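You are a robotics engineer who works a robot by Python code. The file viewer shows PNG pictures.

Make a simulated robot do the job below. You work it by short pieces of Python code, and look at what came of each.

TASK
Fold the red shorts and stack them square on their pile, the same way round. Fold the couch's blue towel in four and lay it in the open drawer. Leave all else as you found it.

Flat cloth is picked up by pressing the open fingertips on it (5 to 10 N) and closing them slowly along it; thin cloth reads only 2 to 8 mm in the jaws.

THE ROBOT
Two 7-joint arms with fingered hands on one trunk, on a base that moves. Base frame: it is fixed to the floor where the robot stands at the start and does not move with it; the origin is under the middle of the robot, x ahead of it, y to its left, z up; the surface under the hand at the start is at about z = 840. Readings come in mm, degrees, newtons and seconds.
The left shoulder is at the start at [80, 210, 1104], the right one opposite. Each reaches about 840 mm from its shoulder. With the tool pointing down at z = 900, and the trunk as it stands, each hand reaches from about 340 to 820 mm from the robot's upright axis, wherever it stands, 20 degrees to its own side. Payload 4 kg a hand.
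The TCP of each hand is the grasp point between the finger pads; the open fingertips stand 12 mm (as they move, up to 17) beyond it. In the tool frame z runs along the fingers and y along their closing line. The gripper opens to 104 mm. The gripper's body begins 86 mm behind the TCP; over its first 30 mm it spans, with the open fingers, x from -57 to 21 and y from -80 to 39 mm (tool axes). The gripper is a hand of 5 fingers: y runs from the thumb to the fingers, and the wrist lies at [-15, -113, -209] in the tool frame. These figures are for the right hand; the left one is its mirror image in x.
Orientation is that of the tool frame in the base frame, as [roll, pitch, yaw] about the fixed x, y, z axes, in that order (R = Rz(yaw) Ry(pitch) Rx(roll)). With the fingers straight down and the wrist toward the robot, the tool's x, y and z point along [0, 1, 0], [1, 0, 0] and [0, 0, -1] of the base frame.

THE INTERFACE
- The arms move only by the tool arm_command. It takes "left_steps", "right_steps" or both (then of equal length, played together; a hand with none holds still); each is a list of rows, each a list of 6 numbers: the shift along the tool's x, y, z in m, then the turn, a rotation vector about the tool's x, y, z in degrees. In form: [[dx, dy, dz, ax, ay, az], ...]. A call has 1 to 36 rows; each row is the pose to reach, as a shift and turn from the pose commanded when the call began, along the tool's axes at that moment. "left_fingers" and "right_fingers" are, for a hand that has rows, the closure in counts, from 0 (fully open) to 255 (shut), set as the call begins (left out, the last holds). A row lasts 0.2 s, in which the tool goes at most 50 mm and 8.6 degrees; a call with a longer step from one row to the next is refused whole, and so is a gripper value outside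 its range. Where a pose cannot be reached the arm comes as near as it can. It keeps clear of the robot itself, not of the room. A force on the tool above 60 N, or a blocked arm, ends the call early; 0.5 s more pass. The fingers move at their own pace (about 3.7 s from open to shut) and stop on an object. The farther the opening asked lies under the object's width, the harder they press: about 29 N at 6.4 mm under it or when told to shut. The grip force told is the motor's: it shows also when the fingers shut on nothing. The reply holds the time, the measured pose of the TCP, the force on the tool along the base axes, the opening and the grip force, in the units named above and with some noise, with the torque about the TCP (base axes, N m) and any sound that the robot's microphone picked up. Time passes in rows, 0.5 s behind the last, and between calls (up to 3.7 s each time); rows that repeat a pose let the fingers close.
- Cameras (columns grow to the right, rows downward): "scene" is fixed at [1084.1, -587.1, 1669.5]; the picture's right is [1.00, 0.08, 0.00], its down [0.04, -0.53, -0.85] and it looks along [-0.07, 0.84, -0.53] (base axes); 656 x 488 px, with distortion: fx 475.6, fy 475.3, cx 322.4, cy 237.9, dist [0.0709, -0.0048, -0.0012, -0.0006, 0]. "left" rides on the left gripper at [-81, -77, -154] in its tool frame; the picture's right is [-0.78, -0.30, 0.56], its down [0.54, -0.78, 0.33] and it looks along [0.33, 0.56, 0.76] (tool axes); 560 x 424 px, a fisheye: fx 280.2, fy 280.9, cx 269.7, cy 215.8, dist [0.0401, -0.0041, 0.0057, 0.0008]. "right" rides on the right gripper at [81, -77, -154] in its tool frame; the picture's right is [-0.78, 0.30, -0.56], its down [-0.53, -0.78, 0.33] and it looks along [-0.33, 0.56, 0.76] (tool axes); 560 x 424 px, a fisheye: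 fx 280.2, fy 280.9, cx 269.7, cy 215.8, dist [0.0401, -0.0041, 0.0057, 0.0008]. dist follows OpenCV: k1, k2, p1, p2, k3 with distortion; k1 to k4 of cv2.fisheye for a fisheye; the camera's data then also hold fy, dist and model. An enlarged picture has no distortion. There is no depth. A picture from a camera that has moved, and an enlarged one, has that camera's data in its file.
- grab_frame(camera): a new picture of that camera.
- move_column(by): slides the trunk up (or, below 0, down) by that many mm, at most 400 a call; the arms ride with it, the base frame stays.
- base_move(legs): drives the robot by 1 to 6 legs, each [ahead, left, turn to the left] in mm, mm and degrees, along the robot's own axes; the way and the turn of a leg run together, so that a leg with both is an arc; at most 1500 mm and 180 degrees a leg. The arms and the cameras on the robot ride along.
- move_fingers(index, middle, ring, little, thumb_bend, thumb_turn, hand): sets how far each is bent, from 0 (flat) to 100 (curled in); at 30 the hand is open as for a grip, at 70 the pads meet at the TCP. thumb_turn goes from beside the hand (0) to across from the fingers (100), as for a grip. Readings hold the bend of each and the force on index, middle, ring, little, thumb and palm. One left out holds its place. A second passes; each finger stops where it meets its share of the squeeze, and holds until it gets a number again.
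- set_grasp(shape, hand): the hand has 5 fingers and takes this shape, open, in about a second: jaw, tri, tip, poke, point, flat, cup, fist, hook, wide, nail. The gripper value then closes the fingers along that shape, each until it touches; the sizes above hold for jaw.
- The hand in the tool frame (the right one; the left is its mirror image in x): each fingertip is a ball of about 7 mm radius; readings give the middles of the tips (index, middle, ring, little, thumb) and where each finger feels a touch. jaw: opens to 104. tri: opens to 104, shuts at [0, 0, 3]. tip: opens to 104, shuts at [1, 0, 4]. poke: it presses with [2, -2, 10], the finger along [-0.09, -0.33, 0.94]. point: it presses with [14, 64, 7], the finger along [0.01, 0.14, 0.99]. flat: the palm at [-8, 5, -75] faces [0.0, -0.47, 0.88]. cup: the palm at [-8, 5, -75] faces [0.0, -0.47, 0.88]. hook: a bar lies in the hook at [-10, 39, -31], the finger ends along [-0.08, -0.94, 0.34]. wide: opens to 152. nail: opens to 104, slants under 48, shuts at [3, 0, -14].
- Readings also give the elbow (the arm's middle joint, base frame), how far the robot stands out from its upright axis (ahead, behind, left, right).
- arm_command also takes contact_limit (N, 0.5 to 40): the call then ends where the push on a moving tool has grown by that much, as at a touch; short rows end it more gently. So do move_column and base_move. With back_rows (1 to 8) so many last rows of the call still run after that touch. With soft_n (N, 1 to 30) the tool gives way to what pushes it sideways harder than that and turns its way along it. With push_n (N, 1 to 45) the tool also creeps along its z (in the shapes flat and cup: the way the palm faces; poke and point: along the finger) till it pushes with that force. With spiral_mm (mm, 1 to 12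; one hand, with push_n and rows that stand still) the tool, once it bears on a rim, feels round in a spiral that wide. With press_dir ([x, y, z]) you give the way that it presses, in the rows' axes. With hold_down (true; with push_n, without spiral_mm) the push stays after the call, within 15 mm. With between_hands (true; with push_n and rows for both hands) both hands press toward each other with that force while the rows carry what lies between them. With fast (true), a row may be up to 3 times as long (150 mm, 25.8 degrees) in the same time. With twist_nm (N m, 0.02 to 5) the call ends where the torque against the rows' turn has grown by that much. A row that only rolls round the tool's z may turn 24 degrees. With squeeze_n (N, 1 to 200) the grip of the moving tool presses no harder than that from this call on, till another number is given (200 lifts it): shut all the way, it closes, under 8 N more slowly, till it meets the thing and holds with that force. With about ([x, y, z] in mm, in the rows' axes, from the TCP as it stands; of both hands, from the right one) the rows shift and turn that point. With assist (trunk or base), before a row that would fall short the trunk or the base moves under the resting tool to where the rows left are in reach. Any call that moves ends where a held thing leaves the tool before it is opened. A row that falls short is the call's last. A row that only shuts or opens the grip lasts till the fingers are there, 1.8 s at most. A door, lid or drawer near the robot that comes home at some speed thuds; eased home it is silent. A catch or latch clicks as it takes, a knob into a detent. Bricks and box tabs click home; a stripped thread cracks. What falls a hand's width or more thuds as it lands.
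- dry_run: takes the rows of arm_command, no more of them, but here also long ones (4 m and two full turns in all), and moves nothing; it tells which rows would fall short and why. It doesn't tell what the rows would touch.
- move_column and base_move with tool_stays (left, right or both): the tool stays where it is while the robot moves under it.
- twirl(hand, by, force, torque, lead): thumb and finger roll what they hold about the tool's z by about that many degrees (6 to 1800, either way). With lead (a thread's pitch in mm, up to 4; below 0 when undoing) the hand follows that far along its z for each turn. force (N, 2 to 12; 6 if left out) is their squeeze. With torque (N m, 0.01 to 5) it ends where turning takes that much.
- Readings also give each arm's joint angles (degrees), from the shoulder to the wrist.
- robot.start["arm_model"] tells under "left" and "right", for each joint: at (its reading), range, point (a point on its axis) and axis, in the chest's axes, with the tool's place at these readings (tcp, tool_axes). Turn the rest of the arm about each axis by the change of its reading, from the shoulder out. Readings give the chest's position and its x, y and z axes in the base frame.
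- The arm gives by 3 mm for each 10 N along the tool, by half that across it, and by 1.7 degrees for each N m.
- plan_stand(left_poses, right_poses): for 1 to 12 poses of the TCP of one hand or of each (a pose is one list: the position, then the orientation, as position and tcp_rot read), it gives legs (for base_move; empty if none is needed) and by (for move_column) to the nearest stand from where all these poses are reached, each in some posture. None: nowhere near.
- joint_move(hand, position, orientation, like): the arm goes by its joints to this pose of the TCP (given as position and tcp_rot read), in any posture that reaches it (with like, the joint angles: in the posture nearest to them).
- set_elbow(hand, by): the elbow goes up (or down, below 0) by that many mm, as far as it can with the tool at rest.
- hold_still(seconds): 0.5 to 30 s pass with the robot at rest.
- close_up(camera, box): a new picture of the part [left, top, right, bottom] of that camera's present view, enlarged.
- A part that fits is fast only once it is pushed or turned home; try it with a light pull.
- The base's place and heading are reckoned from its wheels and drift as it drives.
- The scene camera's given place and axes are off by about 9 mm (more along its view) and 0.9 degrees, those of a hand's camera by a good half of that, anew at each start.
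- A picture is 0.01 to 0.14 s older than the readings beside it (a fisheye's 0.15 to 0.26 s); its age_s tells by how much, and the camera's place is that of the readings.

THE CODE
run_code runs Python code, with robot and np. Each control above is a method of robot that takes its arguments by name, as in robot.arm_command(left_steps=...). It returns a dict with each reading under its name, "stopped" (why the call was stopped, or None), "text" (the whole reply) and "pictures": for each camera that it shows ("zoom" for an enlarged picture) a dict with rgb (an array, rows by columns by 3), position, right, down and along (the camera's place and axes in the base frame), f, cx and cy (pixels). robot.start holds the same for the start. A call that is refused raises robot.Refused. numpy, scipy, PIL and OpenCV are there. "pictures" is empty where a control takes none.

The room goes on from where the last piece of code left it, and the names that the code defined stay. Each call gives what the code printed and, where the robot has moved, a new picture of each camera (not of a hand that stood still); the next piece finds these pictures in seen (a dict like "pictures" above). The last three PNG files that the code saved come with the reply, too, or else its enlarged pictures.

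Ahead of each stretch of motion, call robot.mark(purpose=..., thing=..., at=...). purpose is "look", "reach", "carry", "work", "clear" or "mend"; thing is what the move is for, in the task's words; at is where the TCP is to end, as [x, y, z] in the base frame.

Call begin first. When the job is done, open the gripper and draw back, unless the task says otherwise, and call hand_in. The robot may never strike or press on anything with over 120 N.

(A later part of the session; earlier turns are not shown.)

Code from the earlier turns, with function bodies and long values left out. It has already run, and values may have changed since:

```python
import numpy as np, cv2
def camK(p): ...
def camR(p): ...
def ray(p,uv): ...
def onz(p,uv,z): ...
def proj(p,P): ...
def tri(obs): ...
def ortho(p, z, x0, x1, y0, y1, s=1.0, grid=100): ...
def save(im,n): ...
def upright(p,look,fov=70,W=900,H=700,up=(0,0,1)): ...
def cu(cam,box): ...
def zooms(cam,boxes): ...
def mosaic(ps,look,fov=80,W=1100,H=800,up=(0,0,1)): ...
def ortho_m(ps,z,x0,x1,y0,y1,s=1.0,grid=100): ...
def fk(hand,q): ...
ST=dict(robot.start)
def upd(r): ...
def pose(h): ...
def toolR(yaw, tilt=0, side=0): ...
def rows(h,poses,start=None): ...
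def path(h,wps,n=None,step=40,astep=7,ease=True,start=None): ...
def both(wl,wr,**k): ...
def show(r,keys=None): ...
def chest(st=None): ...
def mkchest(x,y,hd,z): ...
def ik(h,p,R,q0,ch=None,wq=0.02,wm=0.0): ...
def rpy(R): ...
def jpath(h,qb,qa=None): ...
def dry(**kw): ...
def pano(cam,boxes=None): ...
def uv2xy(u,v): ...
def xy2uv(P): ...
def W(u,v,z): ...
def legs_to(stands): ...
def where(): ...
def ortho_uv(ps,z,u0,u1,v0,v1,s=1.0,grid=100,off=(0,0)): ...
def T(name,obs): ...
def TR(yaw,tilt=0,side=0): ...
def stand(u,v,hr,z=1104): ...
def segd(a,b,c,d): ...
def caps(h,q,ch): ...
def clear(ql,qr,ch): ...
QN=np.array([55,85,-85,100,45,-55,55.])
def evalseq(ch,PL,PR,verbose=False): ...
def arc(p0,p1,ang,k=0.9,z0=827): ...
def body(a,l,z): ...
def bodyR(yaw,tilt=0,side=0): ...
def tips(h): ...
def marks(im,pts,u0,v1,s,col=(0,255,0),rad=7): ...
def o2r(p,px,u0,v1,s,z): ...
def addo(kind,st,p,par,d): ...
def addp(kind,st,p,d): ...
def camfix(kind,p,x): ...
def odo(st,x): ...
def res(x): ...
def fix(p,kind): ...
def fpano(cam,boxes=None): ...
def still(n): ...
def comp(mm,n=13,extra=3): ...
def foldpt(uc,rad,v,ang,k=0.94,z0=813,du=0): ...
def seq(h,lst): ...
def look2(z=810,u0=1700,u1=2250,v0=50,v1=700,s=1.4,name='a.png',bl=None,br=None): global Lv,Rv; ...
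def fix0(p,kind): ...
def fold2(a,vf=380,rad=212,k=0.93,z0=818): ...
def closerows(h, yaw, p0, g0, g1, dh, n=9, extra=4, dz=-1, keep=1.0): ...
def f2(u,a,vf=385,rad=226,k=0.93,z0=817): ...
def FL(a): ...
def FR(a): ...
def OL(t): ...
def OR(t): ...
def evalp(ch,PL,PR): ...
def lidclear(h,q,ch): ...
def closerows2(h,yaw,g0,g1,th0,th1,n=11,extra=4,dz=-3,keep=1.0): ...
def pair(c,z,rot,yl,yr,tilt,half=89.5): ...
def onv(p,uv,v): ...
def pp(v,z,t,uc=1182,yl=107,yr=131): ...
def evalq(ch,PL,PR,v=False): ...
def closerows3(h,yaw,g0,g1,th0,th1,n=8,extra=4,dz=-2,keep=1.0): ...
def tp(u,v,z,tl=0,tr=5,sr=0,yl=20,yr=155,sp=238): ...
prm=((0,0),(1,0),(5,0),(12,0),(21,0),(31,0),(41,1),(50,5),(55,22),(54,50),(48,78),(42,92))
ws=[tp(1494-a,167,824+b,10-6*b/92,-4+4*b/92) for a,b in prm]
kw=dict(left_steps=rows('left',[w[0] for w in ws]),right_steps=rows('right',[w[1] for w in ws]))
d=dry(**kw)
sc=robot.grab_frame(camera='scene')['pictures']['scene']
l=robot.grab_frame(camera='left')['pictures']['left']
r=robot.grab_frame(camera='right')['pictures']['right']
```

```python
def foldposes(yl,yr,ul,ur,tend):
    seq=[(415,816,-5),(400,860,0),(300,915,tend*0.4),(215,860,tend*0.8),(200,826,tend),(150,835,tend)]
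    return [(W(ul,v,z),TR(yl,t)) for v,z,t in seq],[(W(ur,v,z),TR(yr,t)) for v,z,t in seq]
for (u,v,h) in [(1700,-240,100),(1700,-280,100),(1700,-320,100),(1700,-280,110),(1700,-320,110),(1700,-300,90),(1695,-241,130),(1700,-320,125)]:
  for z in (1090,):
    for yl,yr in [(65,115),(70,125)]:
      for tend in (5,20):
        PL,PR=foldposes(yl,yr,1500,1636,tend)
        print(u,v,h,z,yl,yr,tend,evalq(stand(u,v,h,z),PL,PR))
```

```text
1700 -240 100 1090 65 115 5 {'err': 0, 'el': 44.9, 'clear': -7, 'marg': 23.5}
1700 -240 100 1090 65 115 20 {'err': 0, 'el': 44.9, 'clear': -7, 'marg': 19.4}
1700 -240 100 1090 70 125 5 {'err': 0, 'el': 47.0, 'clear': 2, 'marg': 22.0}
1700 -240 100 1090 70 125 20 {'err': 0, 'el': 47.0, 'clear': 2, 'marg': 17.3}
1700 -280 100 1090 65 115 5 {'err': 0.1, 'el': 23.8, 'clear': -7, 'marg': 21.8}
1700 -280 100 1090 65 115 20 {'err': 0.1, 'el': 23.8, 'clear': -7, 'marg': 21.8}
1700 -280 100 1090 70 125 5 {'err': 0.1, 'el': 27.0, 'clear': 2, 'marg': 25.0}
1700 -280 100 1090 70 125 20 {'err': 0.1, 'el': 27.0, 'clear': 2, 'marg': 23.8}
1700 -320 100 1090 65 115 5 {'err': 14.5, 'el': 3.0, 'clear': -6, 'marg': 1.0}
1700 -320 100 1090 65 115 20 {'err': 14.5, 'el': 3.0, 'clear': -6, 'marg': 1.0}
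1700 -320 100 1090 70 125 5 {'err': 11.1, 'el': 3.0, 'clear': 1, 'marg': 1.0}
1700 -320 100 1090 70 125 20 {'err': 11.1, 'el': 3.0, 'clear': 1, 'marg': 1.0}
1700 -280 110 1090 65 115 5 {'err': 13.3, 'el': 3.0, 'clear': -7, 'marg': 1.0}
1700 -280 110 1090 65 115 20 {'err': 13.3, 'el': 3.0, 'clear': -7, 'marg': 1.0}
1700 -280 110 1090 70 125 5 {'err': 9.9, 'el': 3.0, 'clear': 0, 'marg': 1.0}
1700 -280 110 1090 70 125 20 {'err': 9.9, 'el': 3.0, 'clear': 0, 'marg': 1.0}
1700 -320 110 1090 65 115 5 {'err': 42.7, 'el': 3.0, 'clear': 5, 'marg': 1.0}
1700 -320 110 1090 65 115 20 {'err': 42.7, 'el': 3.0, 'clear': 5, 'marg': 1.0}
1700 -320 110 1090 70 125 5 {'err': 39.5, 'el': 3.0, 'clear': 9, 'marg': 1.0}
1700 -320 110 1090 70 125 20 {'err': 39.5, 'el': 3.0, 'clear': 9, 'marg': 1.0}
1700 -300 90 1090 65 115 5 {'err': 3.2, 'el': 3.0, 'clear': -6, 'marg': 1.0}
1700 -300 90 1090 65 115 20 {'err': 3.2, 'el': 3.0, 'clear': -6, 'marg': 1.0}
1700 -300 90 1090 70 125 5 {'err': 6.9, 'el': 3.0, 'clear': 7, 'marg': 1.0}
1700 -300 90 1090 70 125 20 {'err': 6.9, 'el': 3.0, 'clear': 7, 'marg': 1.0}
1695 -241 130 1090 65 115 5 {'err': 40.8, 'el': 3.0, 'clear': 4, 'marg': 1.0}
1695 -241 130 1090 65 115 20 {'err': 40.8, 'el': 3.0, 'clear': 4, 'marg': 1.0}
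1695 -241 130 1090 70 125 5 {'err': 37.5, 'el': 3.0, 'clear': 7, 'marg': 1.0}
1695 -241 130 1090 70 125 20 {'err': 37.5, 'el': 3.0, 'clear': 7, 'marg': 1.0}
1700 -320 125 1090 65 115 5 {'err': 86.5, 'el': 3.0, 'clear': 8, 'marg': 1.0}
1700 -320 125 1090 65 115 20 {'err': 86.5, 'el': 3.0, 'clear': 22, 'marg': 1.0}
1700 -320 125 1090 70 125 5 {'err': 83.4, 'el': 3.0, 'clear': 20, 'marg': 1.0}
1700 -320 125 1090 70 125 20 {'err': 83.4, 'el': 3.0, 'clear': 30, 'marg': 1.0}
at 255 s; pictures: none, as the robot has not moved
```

```python
def clear_d(ql,qr,ch):
    A=caps('left',ql,ch);B=caps('right',qr,ch)
    return sorted([(round(segd(a,b,c,d)-r1-r2),i,j) for i,(a,b,r1) in enumerate(A) for j,(c,d,r2) in enumerate(B)])[:3]
ch=stand(1700,-245,100,1090)
for ul,ur in [(1500,1636),(1497,1645)]:
  for yl,yr in [(65,115),(60,125),(55,130),(70,135),(60,140),(45,135)]:
    for sd in (0,8):
        PL=[(W(ul,v,z),TR(yl,t,-sd)) for v,z,t in[(415,816,-5),(200,826,15)]]
        PR=[(W(ur,v,z),TR(yr,t,sd)) for v,z,t in[(415,816,-5),(200,826,15)]]
        a=ik('left',*PL[0],QN,ch,wm=.6);b=ik('right',*PR[0],QN,ch,wm=.6)
        print(ul,ur,yl,yr,sd,evalq(ch,PL,PR),clear_d(a['q'],b['q'],ch))
```

```text
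1500 1636 65 115 0 {'err': 0, 'el': 42.8, 'clear': -8, 'marg': 28.9} [(-8, 4, 4), (45, 3, 3), (62, 2, 4)]
1500 1636 65 115 8 {'err': 0, 'el': 35.8, 'clear': 32, 'marg': 28.0} [(32, 4, 4), (46, 3, 3), (93, 2, 3)]
1500 1636 60 125 0 {'err': 0, 'el': 40.3, 'clear': 18, 'marg': 28.5} [(18, 4, 4), (46, 3, 3), (78, 2, 2)]
1500 1636 60 125 8 {'err': 0, 'el': 31.6, 'clear': 46, 'marg': 29.2} [(46, 3, 3), (54, 4, 4), (92, 2, 3)]
1500 1636 55 130 0 {'err': 0, 'el': 37.4, 'clear': 35, 'marg': 28.9} [(35, 4, 4), (46, 3, 3), (78, 2, 3)]
1500 1636 55 130 8 {'err': 0.1, 'el': 26.6, 'clear': 46, 'marg': 24.6} [(46, 3, 3), (69, 4, 4), (92, 2, 3)]
1500 1636 70 135 0 {'err': 0, 'el': 44.9, 'clear': 21, 'marg': 29.4} [(21, 4, 4), (46, 3, 3), (69, 4, 2)]
1500 1636 70 135 8 {'err': 0, 'el': 39.4, 'clear': 46, 'marg': 32.0} [(47, 3, 3), (56, 4, 4), (92, 3, 2)]
1500 1636 60 140 0 {'err': 0, 'el': 40.3, 'clear': 44, 'marg': 30.9} [(44, 4, 4), (46, 3, 3), (77, 2, 3)]
1500 1636 60 140 8 {'err': 0, 'el': 31.6, 'clear': 45, 'marg': 29.6} [(45, 3, 3), (76, 4, 4), (89, 3, 2)]
1500 1636 45 135 0 {'err': 0.1, 'el': 30.1, 'clear': 45, 'marg': 28.1} [(45, 3, 3), (61, 4, 4), (77, 2, 3)]
1500 1636 45 135 8 {'err': 0.1, 'el': 12.7, 'clear': 46, 'marg': 10.7} [(46, 3, 3), (91, 2, 3), (91, 3, 2)]
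1497 1645 65 115 0 {'err': 0, 'el': 42.7, 'clear': 4, 'marg': 27.7} [(4, 4, 4), (58, 3, 3), (73, 2, 4)]
1497 1645 65 115 8 {'err': 0, 'el': 35.6, 'clear': 44, 'marg': 26.9} [(44, 4, 4), (58, 3, 3), (104, 2, 3)]
1497 1645 60 125 0 {'err': 0, 'el': 40.2, 'clear': 29, 'marg': 27.4} [(29, 4, 4), (58, 3, 3), (89, 2, 3)]
1497 1645 60 125 8 {'err': 0, 'el': 31.4, 'clear': 58, 'marg': 28.3} [(58, 3, 3), (66, 4, 4), (103, 3, 2)]
1497 1645 55 130 0 {'err': 0, 'el': 37.2, 'clear': 46, 'marg': 27.9} [(46, 4, 4), (58, 3, 3), (89, 2, 3)]
1497 1645 55 130 8 {'err': 0.1, 'el': 26.4, 'clear': 58, 'marg': 24.4} [(59, 3, 3), (81, 4, 4), (103, 3, 2)]
1497 1645 70 135 0 {'err': 0, 'el': 44.8, 'clear': 32, 'marg': 28.8} [(32, 4, 4), (58, 3, 3), (79, 4, 2)]
1497 1645 70 135 8 {'err': 0, 'el': 39.3, 'clear': 57, 'marg': 31.2} [(57, 3, 3), (67, 4, 4), (102, 3, 2)]
1497 1645 60 140 0 {'err': 0, 'el': 40.2, 'clear': 56, 'marg': 30.0} [(56, 4, 4), (58, 3, 3), (88, 3, 2)]
1497 1645 60 140 8 {'err': 0, 'el': 31.4, 'clear': 58, 'marg': 29.4} [(58, 3, 3), (88, 4, 4), (101, 3, 2)]
1497 1645 45 135 0 {'err': 0.1, 'el': 29.9, 'clear': 58, 'marg': 27.9} [(58, 3, 3), (73, 4, 4), (89, 2, 3)]
1497 1645 45 135 8 {'err': 0.1, 'el': 12.3, 'clear': 57, 'marg': 10.3} [(57, 3, 3), (101, 2, 3), (101, 3, 2)]
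at 255 s; pictures: none, as the robot has not moved
```

```python
robot.mark(purpose='reach',thing='blue towel',at=[float(a) for a in W(1635,408,815)])
lg=legs_to([(1700,-243,100)]); print(lg)
r=upd(robot.base_move(legs=lg,tool_stays='both')); print(r['stopped']); where()
look2(806,1350,1800,50,520,1.5)
```

```text
[[-3.9948550865715458, -3.2641423016714395, -30.0]]
None
robot uv [1703. -244.] 103.0 chest z 1089.8
  left [1455.6  166.9  915.8] [175.6, -0.2, 118.8] F [-0.5, 0.1, -0.9] w 28.7 elbow [1194. -133. 1135.] q [57.9, 98.6, -92.2, 94.7, 131.7, -60.4, -56.7]
  right [1451.2  405.1  916.2] [-179.6, 0.0, -105.8] F [0.3, 1.0, 0.4] w 25.5 elbow [1773.  160. 1082.] q [-13.3, 90.1, -64.8, 17.1, 81.1, -63.6, -26.0]
at 259 s; pictures: scene, a.png
```

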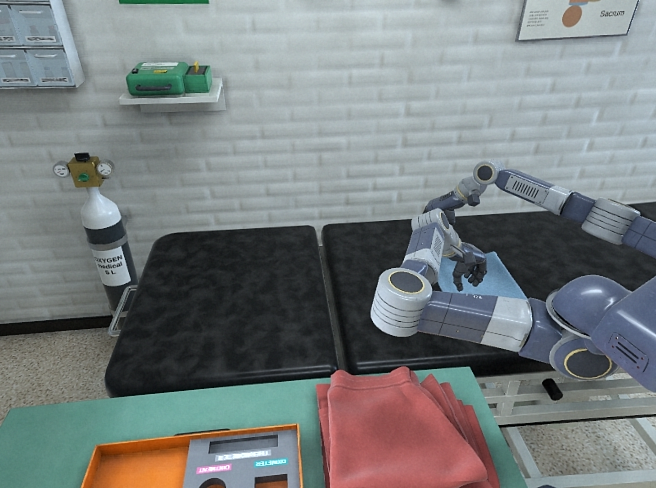

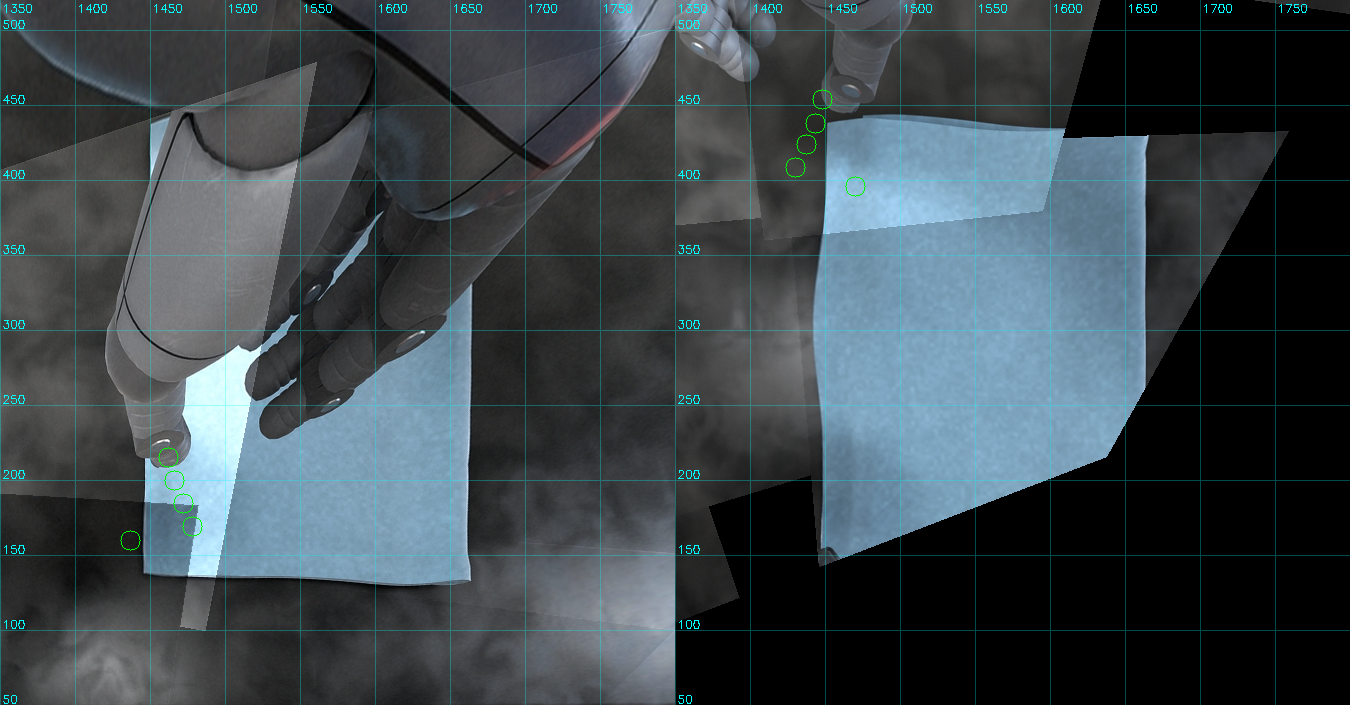

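```python
YL,YR,SD=63,122,3
gl,gr=(1503,416),(1635,409)
kw=both([(W(1478,290,900),TR(42,0,-1)),(W(1499,400,868),TR(60,-4,-SD)),(W(*gl,830),TR(YL,-5,-SD))],
        [(W(1580,410,905),TR(135,-2,1)),(W(1630,409,868),TR(124,-4,SD)),(W(*gr,830),TR(YR,-5,SD))],step=30,astep=5); d=dry(**kw); print(len(kw['left_steps']),d)
if d.startswith('every'):
    r=upd(robot.arm_command(left_fingers=109,right_fingers=109,**kw)); print(r['stopped']); where()
    print(xy2uv(tips('left')).round(),xy2uv(tips('right')).round())
    look2(808,1420,1720,300,520,2.2)
    a=cu('left',[150,110,420,380]); b=cu('right',[130,110,400,380]); save(np.hstack([a['rgb'],b['rgb']]),'b.png')
```

```text
13 every row is in reach
None
robot uv [1703. -244.] 103.0 chest z 1089.1
  left [1504.5  416.6  829.9] [-175.1, 3.2, 162.3] F [0.6, -1.0, -0.5] w 58.1 elbow [1350.   58. 1106.] q [9.2, 92.0, -108.8, 37.8, 118.6, -49.7, -17.5]
  right [1636.1  408.7  829.7] [-175.1, -3.2, -139.3] F [0.4, 0.9, 0.1] w 60.5 elbow [1954.  166. 1011.] q [22.0, 75.9, -75.7, 62.9, 62.3, -64.6, 21.9]
[[1527.  446.  824.]
 [1511.  454.  823.]
 [1496.  462.  825.]
 [1484.  472.  836.]
 [1487.  382.  830.]] [[1611.  436.  823.]
 [1626.  444.  823.]
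 [1639.  455.  825.]
 [1651.  467.  836.]
 [1656.  377.  830.]]
at 262 s; pictures: scene, right, left, a.png, b.png
```

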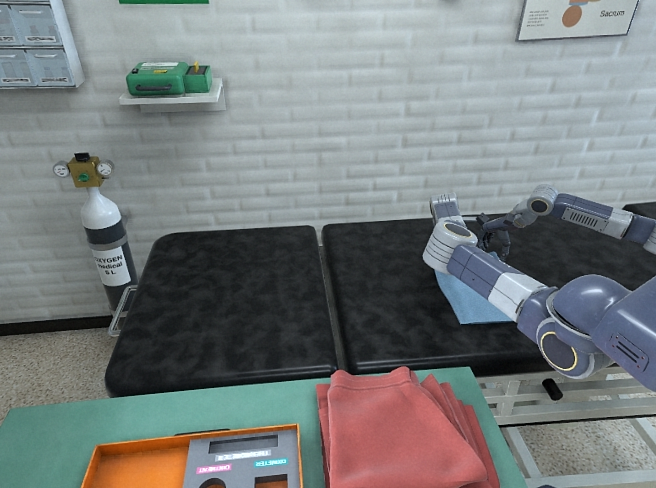

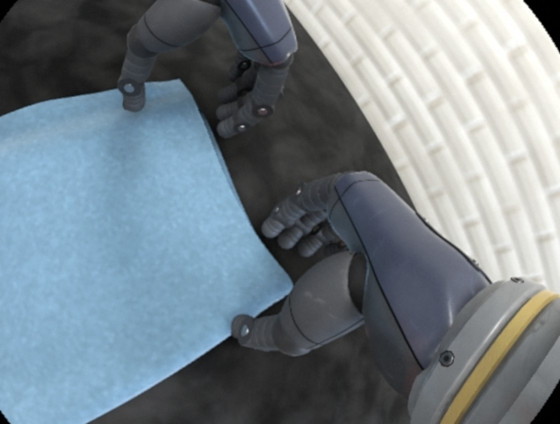

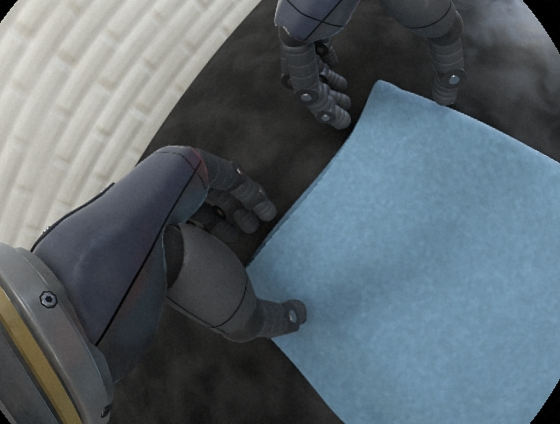

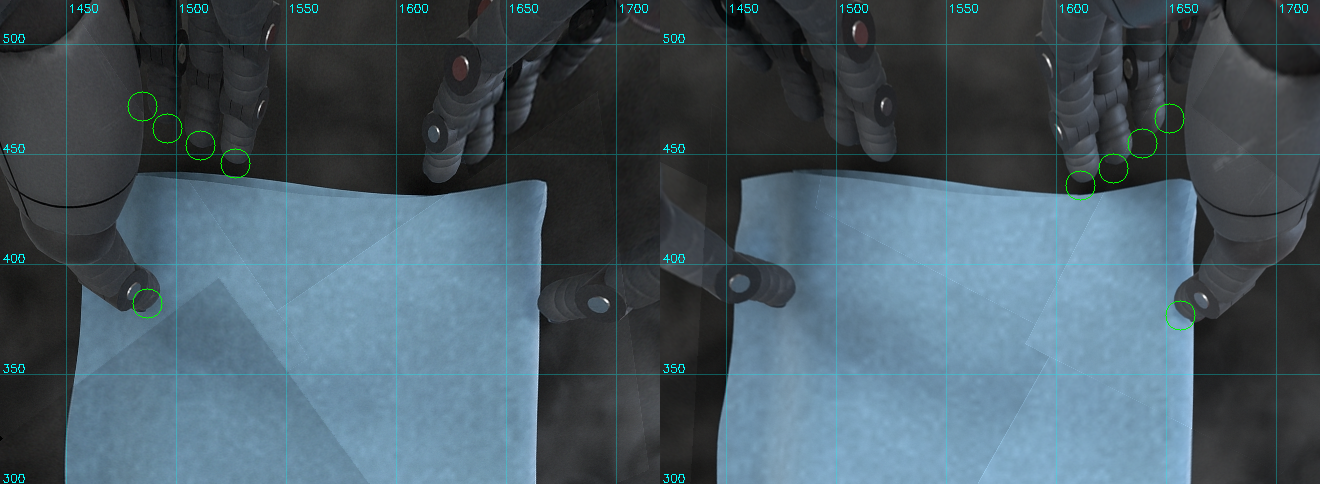

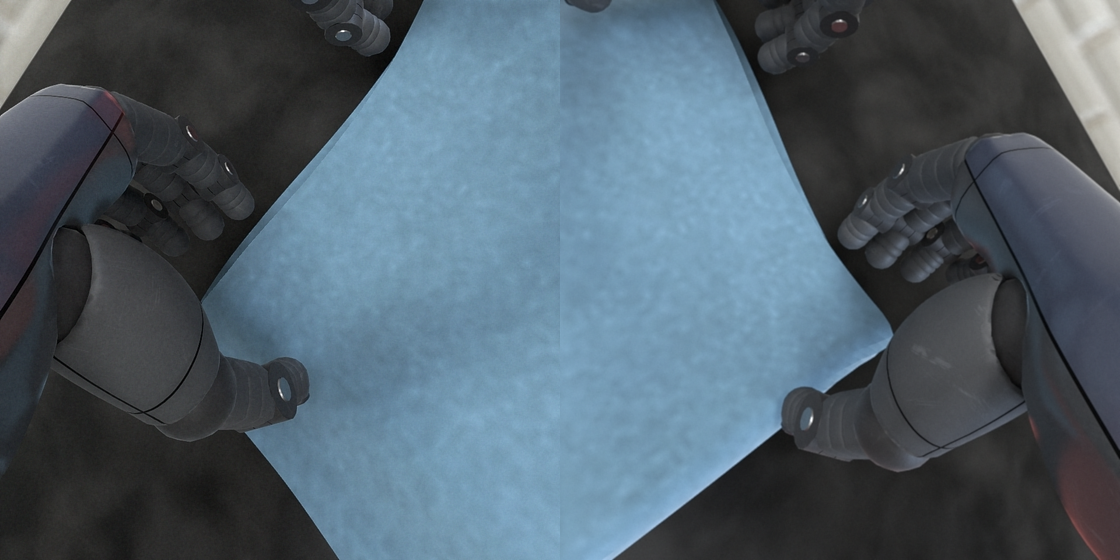

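```python
pl=[(W(1505,418,828),TR(YL,-5,-SD))]*8; pr=[(W(1632,411,828),TR(YR,-5,SD))]*8
kw=dict(left_steps=rows('left',pl),right_steps=rows('right',pr)); d=dry(**kw); print(d)
if d.startswith('every'):
    r=upd(robot.arm_command(push_n=6,**kw)); print(r['stopped']); where()
    print(xy2uv(tips('left')).round(),xy2uv(tips('right')).round())
    print([ (k,ST[k]) for k in ST if 'finger' in k and 'tips' not in k])
    a=cu('left',[150,110,420,380]); b=cu('right',[130,110,400,380]); save(np.hstack([a['rgb'],b['rgb']]),'b.png')
```

```text
every row is in reach
None
robot uv [1703. -244.] 103.0 chest z 1089.2
  left [1504.3  416.8  816. ] [-175.3, 2.6, 162.3] F [0.3, -0.4, 5.4] w 58.4 elbow [1351.   59. 1097.] q [8.9, 90.3, -108.8, 37.4, 117.3, -48.2, -17.7]
  right [1632.   408.9  814.8] [-175.2, -2.8, -139.1] F [-0.6, -0.6, 5.0] w 60.5 elbow [1949.  165. 1004.] q [20.9, 74.5, -76.2, 61.5, 60.9, -63.0, 21.8]
[[1527.  446.  810.]
 [1511.  453.  808.]
 [1496.  462.  812.]
 [1484.  472.  823.]
 [1487.  382.  816.]] [[1607.  436.  807.]
 [1622.  445.  808.]
 [1635.  455.  810.]
 [1647.  467.  821.]
 [1652.  377.  815.]]
[('left_finger forces', [0.0, 3.9, 0.0, 0.1, 0.1, 0.0]), ('right_finger forces', [0.0, 2.7, 0.0, 0.0, 0.0, 0.0])]
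at 264 s; pictures: scene, right, left, b.png
```

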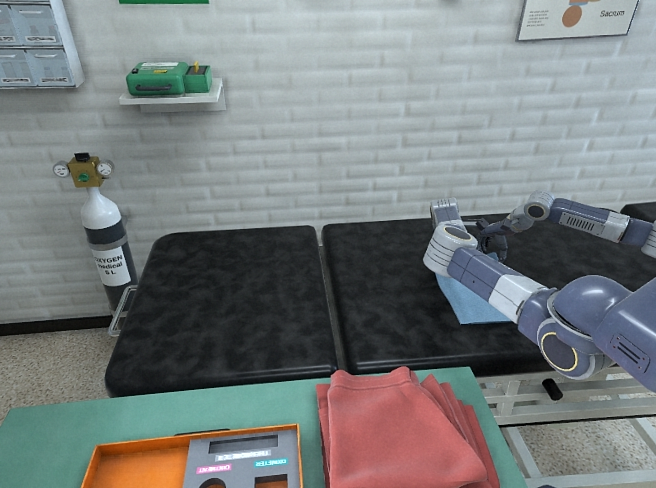

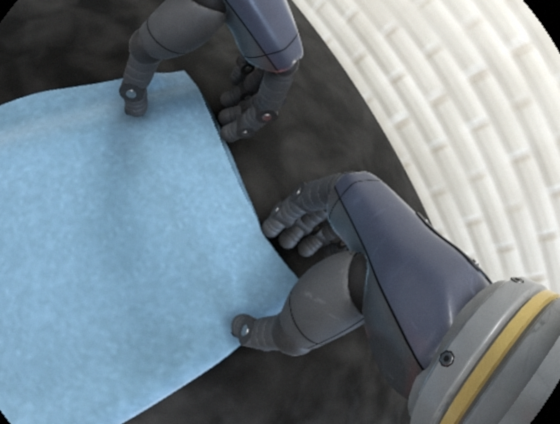

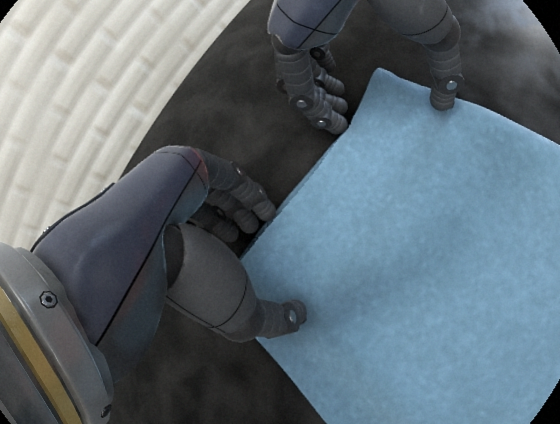

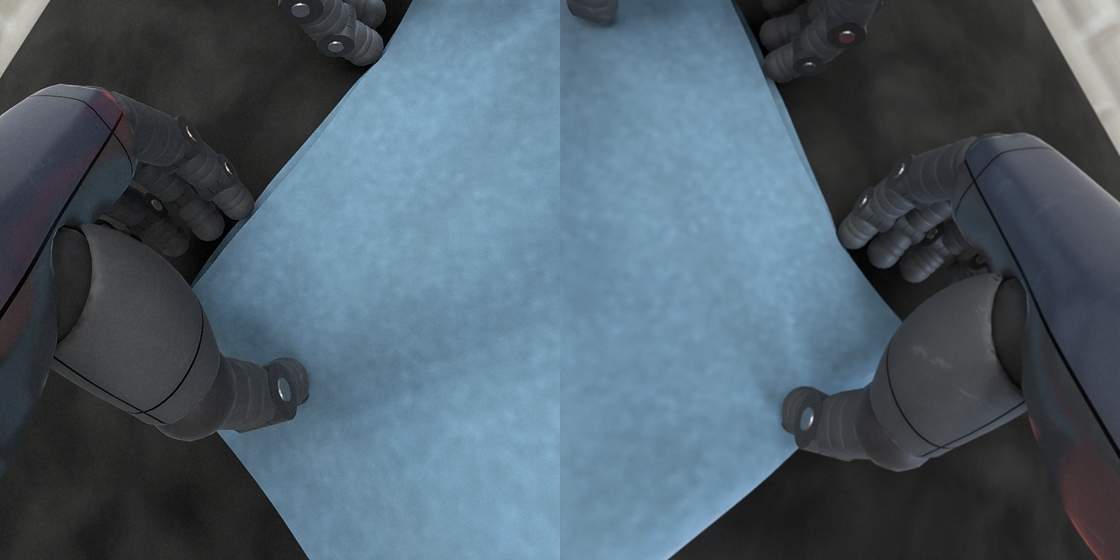

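```python
def closerows4(h,yaw,g0,g1,th0,th1,side,n=9,extra=4,dz=-2,keep=1.0):
    p0=xy2uv(ST[h+'_position']); d=np.array([np.cos(np.radians(yaw)),np.sin(np.radians(yaw))]); out=[]
    for i in range(n+extra):
        t=min(1,(i+1)/n); g=g0+(g1-g0)*t
        out.append((W(*(p0[:2]+d*keep*(g0-g)),p0[2]+dz*t),TR(yaw,th0+(th1-th0)*t*t,side)))
    return out
pl=closerows4('left',YL,37,12,-3.5,-8,-2,keep=-0.8); pr=closerows4('right',YR,37,12,-3.5,-8,3,keep=-0.8)
kw=dict(left_steps=rows('left',pl),right_steps=rows('right',pr)); d=dry(**kw); print(d)
robot.mark(purpose='work',thing='blue towel',at=[float(a) for a in pr[-1][0]])
r=upd(robot.arm_command(left_fingers=255,right_fingers=255,push_n=7,**kw)); print(r['stopped']); where()
for h in('left','right'): print(ST[h+'_fingertips'],ST[h+'_gripper_force'],ST[h+'_finger forces'],xy2uv(tips(h)).round())
a=cu('left',[150,110,420,380]); b=cu('right',[130,110,400,380]); save(np.hstack([a['rgb'],b['rgb']]),'b.png')
```

```text
every row is in reach
None
robot uv [1703. -244.] 103.0 chest z 1089.1
  left [1497.6  398.5  814.6] [-171.8, 2.0, 162.3] F [2.8, -1.3, 7.2] w 0.0 elbow [1344.   55. 1105.] q [10.3, 91.6, -110.1, 40.7, 115.8, -50.5, -15.0]
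  right [1641.2  392.2  813.1] [-172.1, -3.3, -139.2] F [-1.4, -0.9, 5.7] w 1.4 elbow [1955.  163. 1003.] q [22.2, 74.2, -76.0, 63.6, 62.1, -66.6, 22.0]
[[-6.5, 5.0, 5.0], [11.5, 5.4, 4.8], [27.5, -1.1, 1.3], [42.7, 1.9, -11.5], [0.7, -13.8, 4.0]] 29.3 [0.0, 0.0, 0.0, 0.0, 0.1, 0.0] [[1505.  399.  809.]
 [1490.  408.  809.]
 [1472.  410.  813.]
 [1461.  421.  824.]
 [1491.  386.  813.]]
[[7.9, 6.3, 5.5], [-10.9, 5.3, 4.7], [-27.0, 0.5, -0.3], [-43.8, 2.0, -12.2], [0.5, -16.0, 3.1]] 29.0 [0.1, 0.8, 0.0, 0.1, 0.0, 0.1] [[1631.  393.  807.]
 [1648.  402.  807.]
 [1664.  407.  812.]
 [1677.  419.  822.]
 [1649.  378.  812.]]
at 268 s; pictures: scene, right, left, b.png
```

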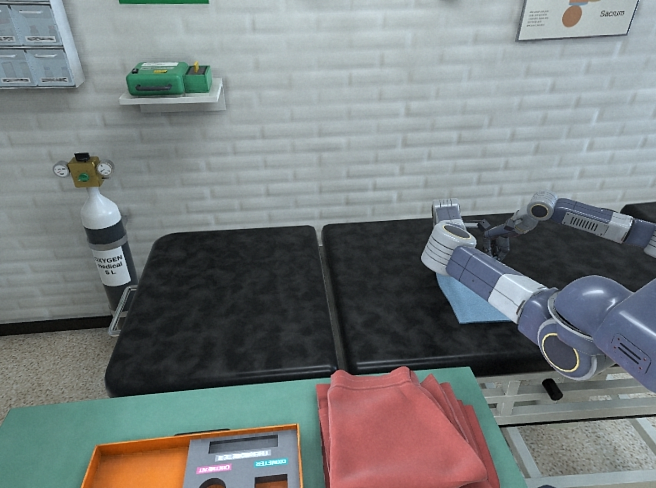

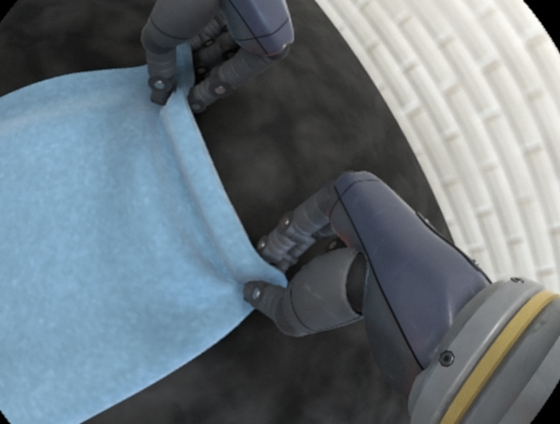

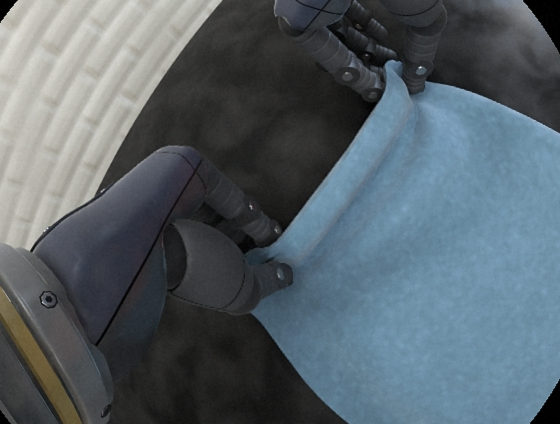

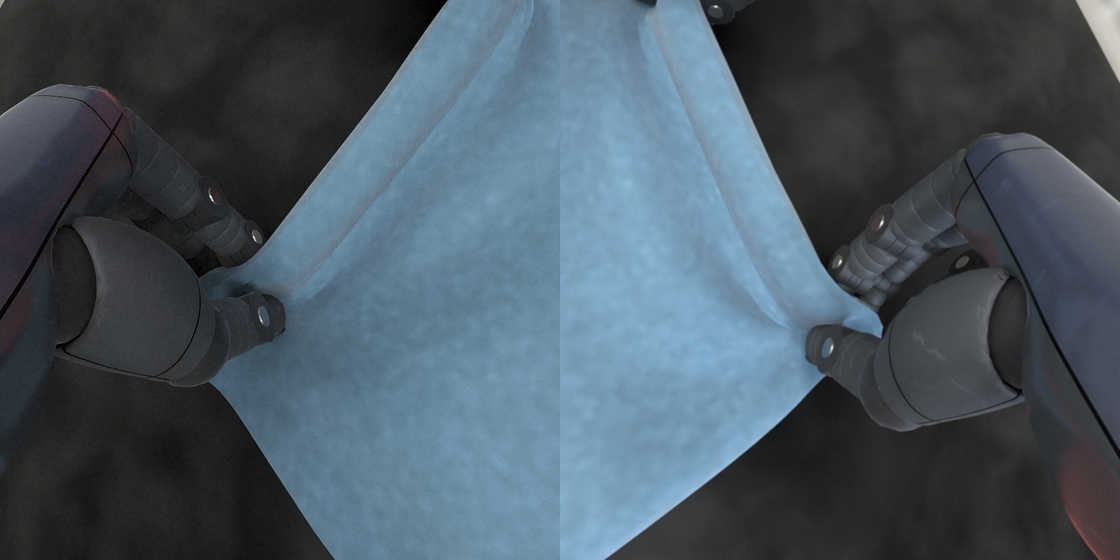

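```python
def fp(v,z,t,yl=YL,yr=YR,ul=1497,ur=1642,dv=-6): return (W(ul,v,z),TR(yl,t,-2)),(W(ur,v+dv,z),TR(yr,t,3))
ws=[fp(396,832,-7),fp(382,862,-5),fp(355,888,-2),fp(320,902,1,64,121)]
kw=both([w[0] for w in ws],[w[1] for w in ws],step=16); d=dry(**kw); print(len(kw['left_steps']),d)
robot.mark(purpose='work',thing='blue towel',at=[float(a) for a in W(1642,185,828)])
if d.startswith('every'):
    r=upd(robot.arm_command(**kw)); print(r['stopped']); where()
    look2(806,1400,1750,80,500,1.9)
    c=cu('scene',[400,190,600,340]); save(c['rgb'],'b.png')
```

```text
11 every row is in reach
None
robot uv [1703. -244.] 103.0 chest z 1090.7
  left [1495.9  319.4  898.3] [179.0, 2.3, 162.9] F [3.1, -0.6, 0.2] w 0.0 elbow [1266.  -22. 1184.] q [31.6, 106.8, -107.9, 79.1, 110.2, -38.3, 4.0]
  right [1641.7  313.3  898.4] [179.3, -2.7, -140.5] F [-2.8, 0.2, -1.0] w 0.0 elbow [2003.  153. 1019.] q [31.9, 77.2, -74.4, 94.2, 55.0, -75.7, 41.8]
at 271 s; pictures: scene, right, left, a.png, b.png
```

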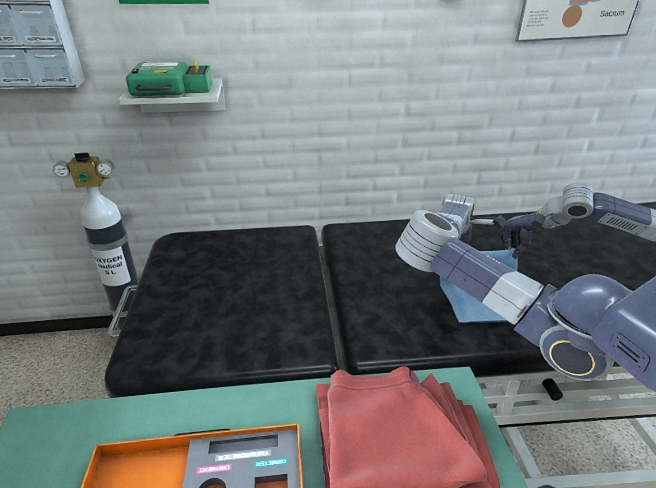

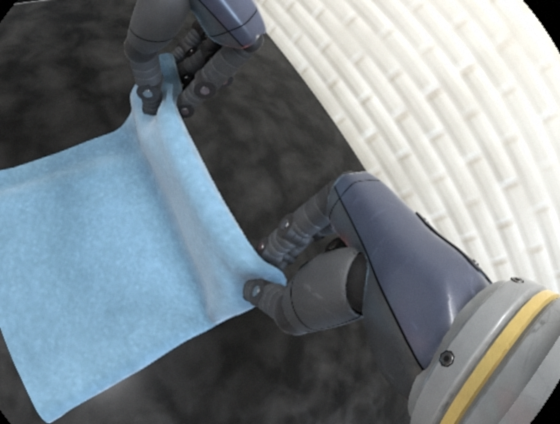

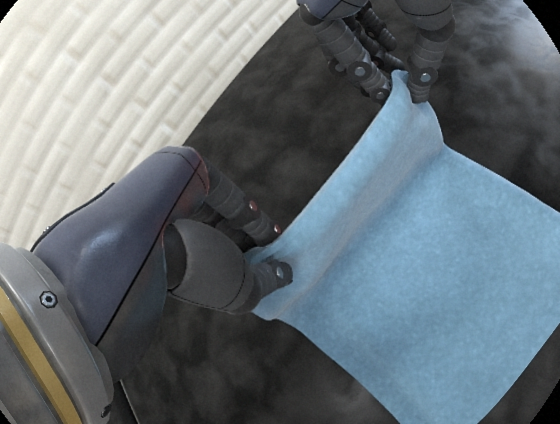

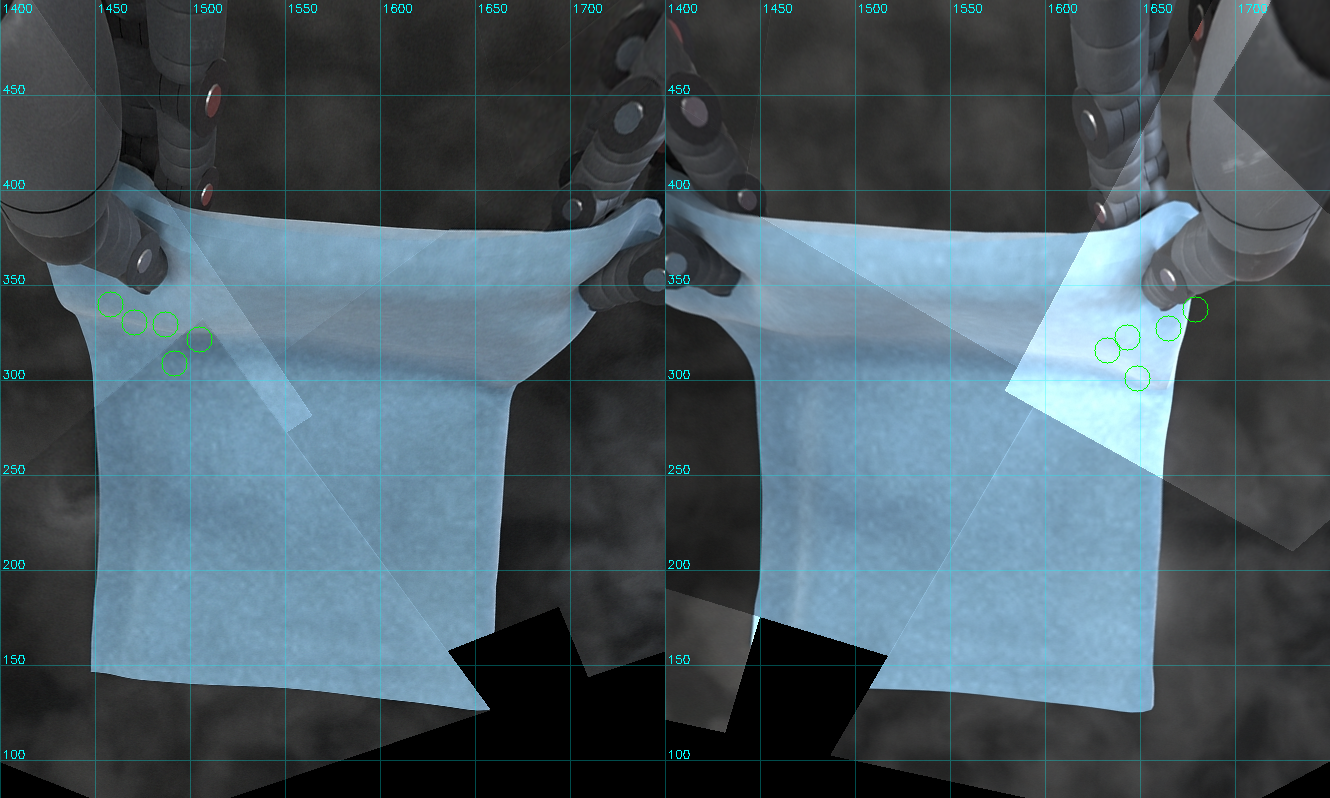

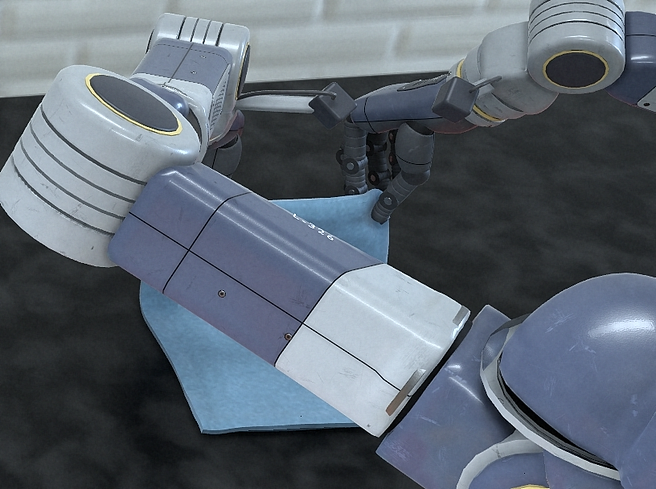

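```python
ws=[fp(280,906,4,65,120,1498,1641,-8),fp(240,890,7,66,119,1499,1641,-11),fp(213,862,9,67,118,1499,1641,-13),fp(201,834,10,67,118,1499,1641,-14)]
kw=both([w[0] for w in ws],[w[1] for w in ws],step=16); d=dry(**kw); print(len(kw['left_steps']),d)
print(evalq(chest(),[w[0] for w in ws],[w[1] for w in ws]))
if d.startswith('every'):
    r=upd(robot.arm_command(**kw)); print(r['stopped']); where()
    look2(812,1400,1750,60,400,1.9)
    c=cu('scene',[400,210,600,360]); save(c['rgb'],'b.png')
```

```text
13 every row is in reach
{'err': 0, 'el': 91.8, 'clear': 43, 'marg': 24.4}
None
robot uv [1703. -244.] 103.0 chest z 1089.7
  left [1497.7  202.3  833.7] [170.3, 2.0, 165.6] F [0.1, -2.1, 0.7] w 0.0 elbow [1200. -131. 1017.] q [56.9, 75.6, -96.4, 112.6, 55.7, -45.9, 28.4]
  right [1641.7  187.   834. ] [170.0, -3.1, -142.3] F [-1.8, 1.0, 1.3] w 0.0 elbow [2025.  117.  958.] q [39.0, 63.7, -95.0, 123.2, 22.7, -79.1, 69.0]
at 275 s; pictures: scene, right, left, a.png, b.png
```

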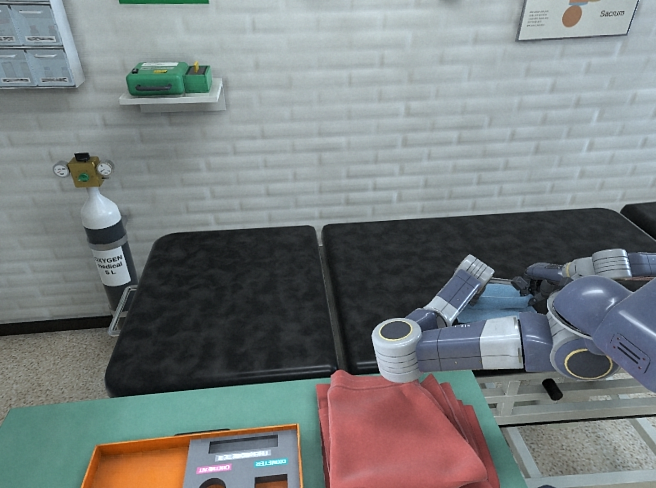

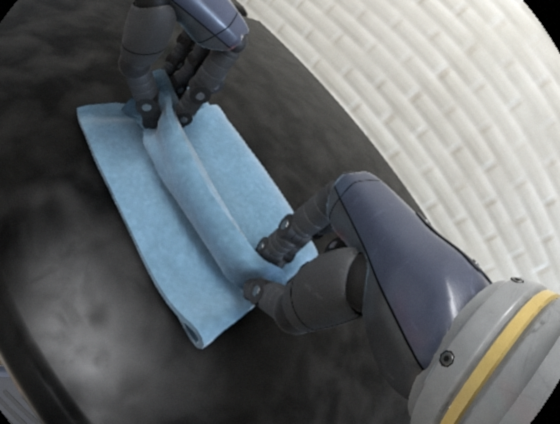

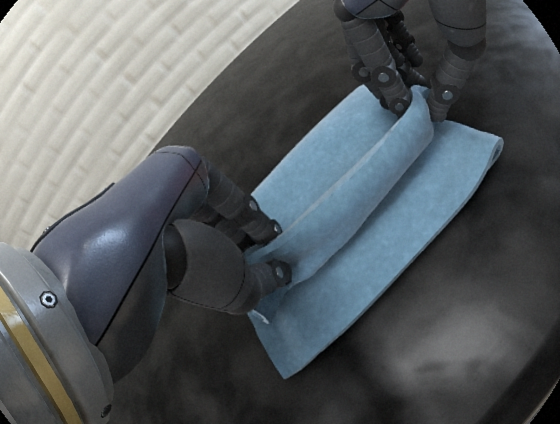

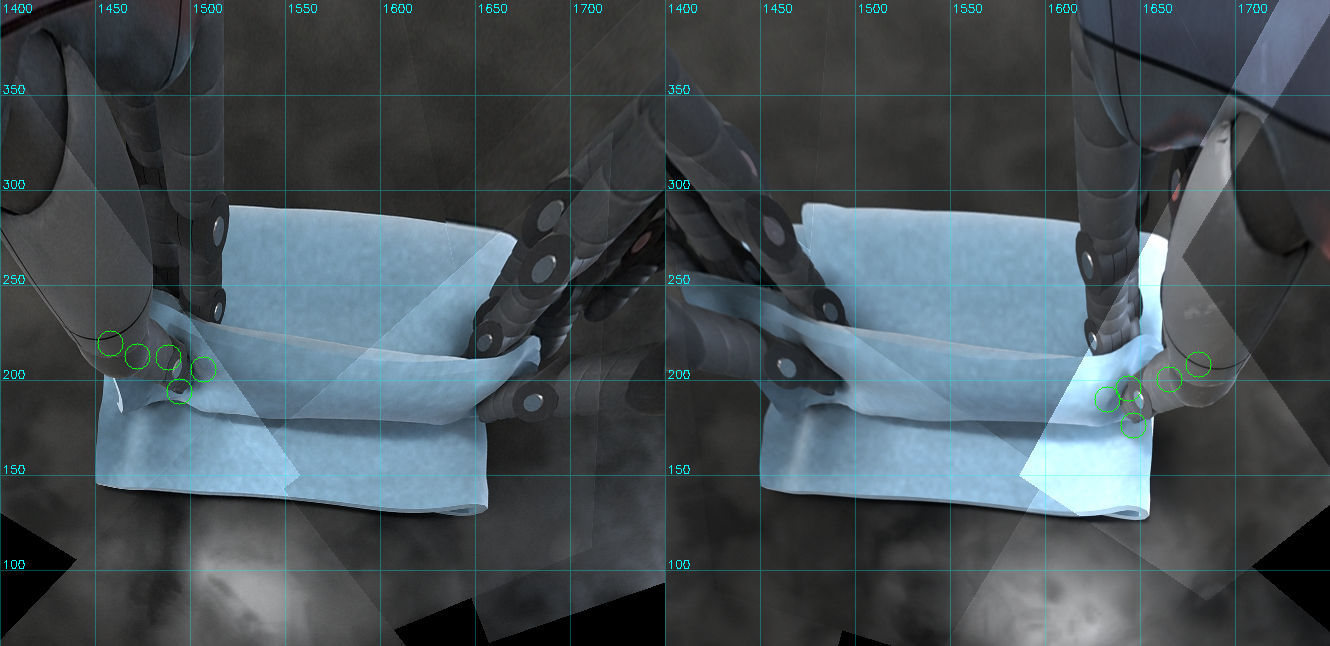

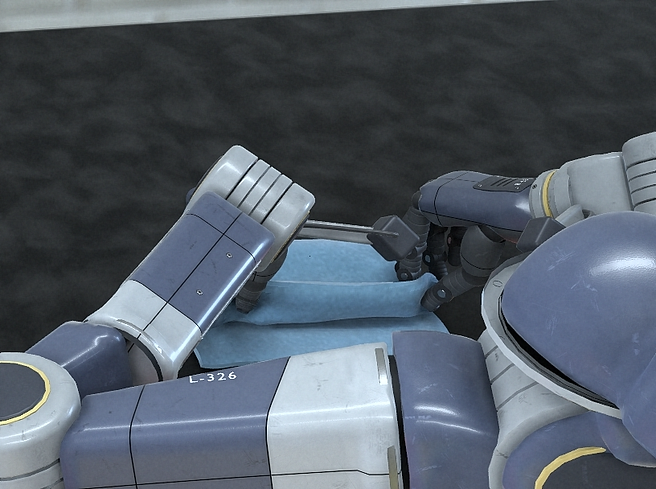

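```python
robot.mark(purpose='clear',thing='blue towel',at=[float(a) for a in W(1641,190,905)])
r=upd(robot.set_elbow(hand='left',by=100)); print(r['stopped']); where()
prm=((0,0),(1,0),(5,0),(12,0),(21,0),(31,0),(41,1),(50,5),(55,20),(52,42),(40,62),(20,73),(0,76))
ws=[fp(201-a,832+b,10-10*b/76,67,118,1499,1641,-14) for a,b in prm]
kw=dict(left_steps=rows('left',[w[0] for w in ws]),right_steps=rows('right',[w[1] for w in ws])); d=dry(**kw); print(d)
print(evalq(chest(),[w[0] for w in ws],[w[1] for w in ws]))
if d.startswith('every'):
    r=upd(robot.arm_command(left_fingers=190,right_fingers=190,**kw)); print(r['stopped']); where()
    look2(815,1400,1750,60,400,1.9)
    c=cu('scene',[400,210,600,360]); save(c['rgb'],'b.png')
```

```text
None
robot uv [1703. -244.] 103.0 chest z 1089.0
  left [1497.9  202.1  833.6] [170.3, 2.0, 165.5] F [0.9, -1.8, -0.2] w 0.0 elbow [1199. -109. 1112.] q [53.2, 93.2, -108.1, 112.6, 54.9, -31.0, 44.7]
  right [1641.9  187.2  833.9] [170.0, -3.0, -142.4] F [-1.6, 0.0, 1.7] w 0.0 elbow [2025.  117.  958.] q [38.9, 63.8, -94.8, 123.3, 22.8, -79.2, 69.0]
every row is in reach
{'err': 0, 'el': 99.0, 'clear': 26, 'marg': 17.0}
None
robot uv [1703. -244.] 103.0 chest z 1088.3
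  left [1499.2  200.5  907.6] [179.7, 1.8, 166.0] F [1.2, -1.1, -1.6] w 26.6 elbow [1205.  -93. 1114.] q [49.8, 95.1, -87.3, 108.7, 80.6, -56.2, 28.2]
  right [1641.6  188.   907.1] [-180.0, -2.7, -142.8] F [-0.2, 0.1, -0.7] w 17.8 elbow [1985.  149.  988.] q [28.9, 71.7, -71.1, 117.8, 47.9, -95.9, 60.5]
at 281 s; pictures: scene, right, left, a.png, b.png
```

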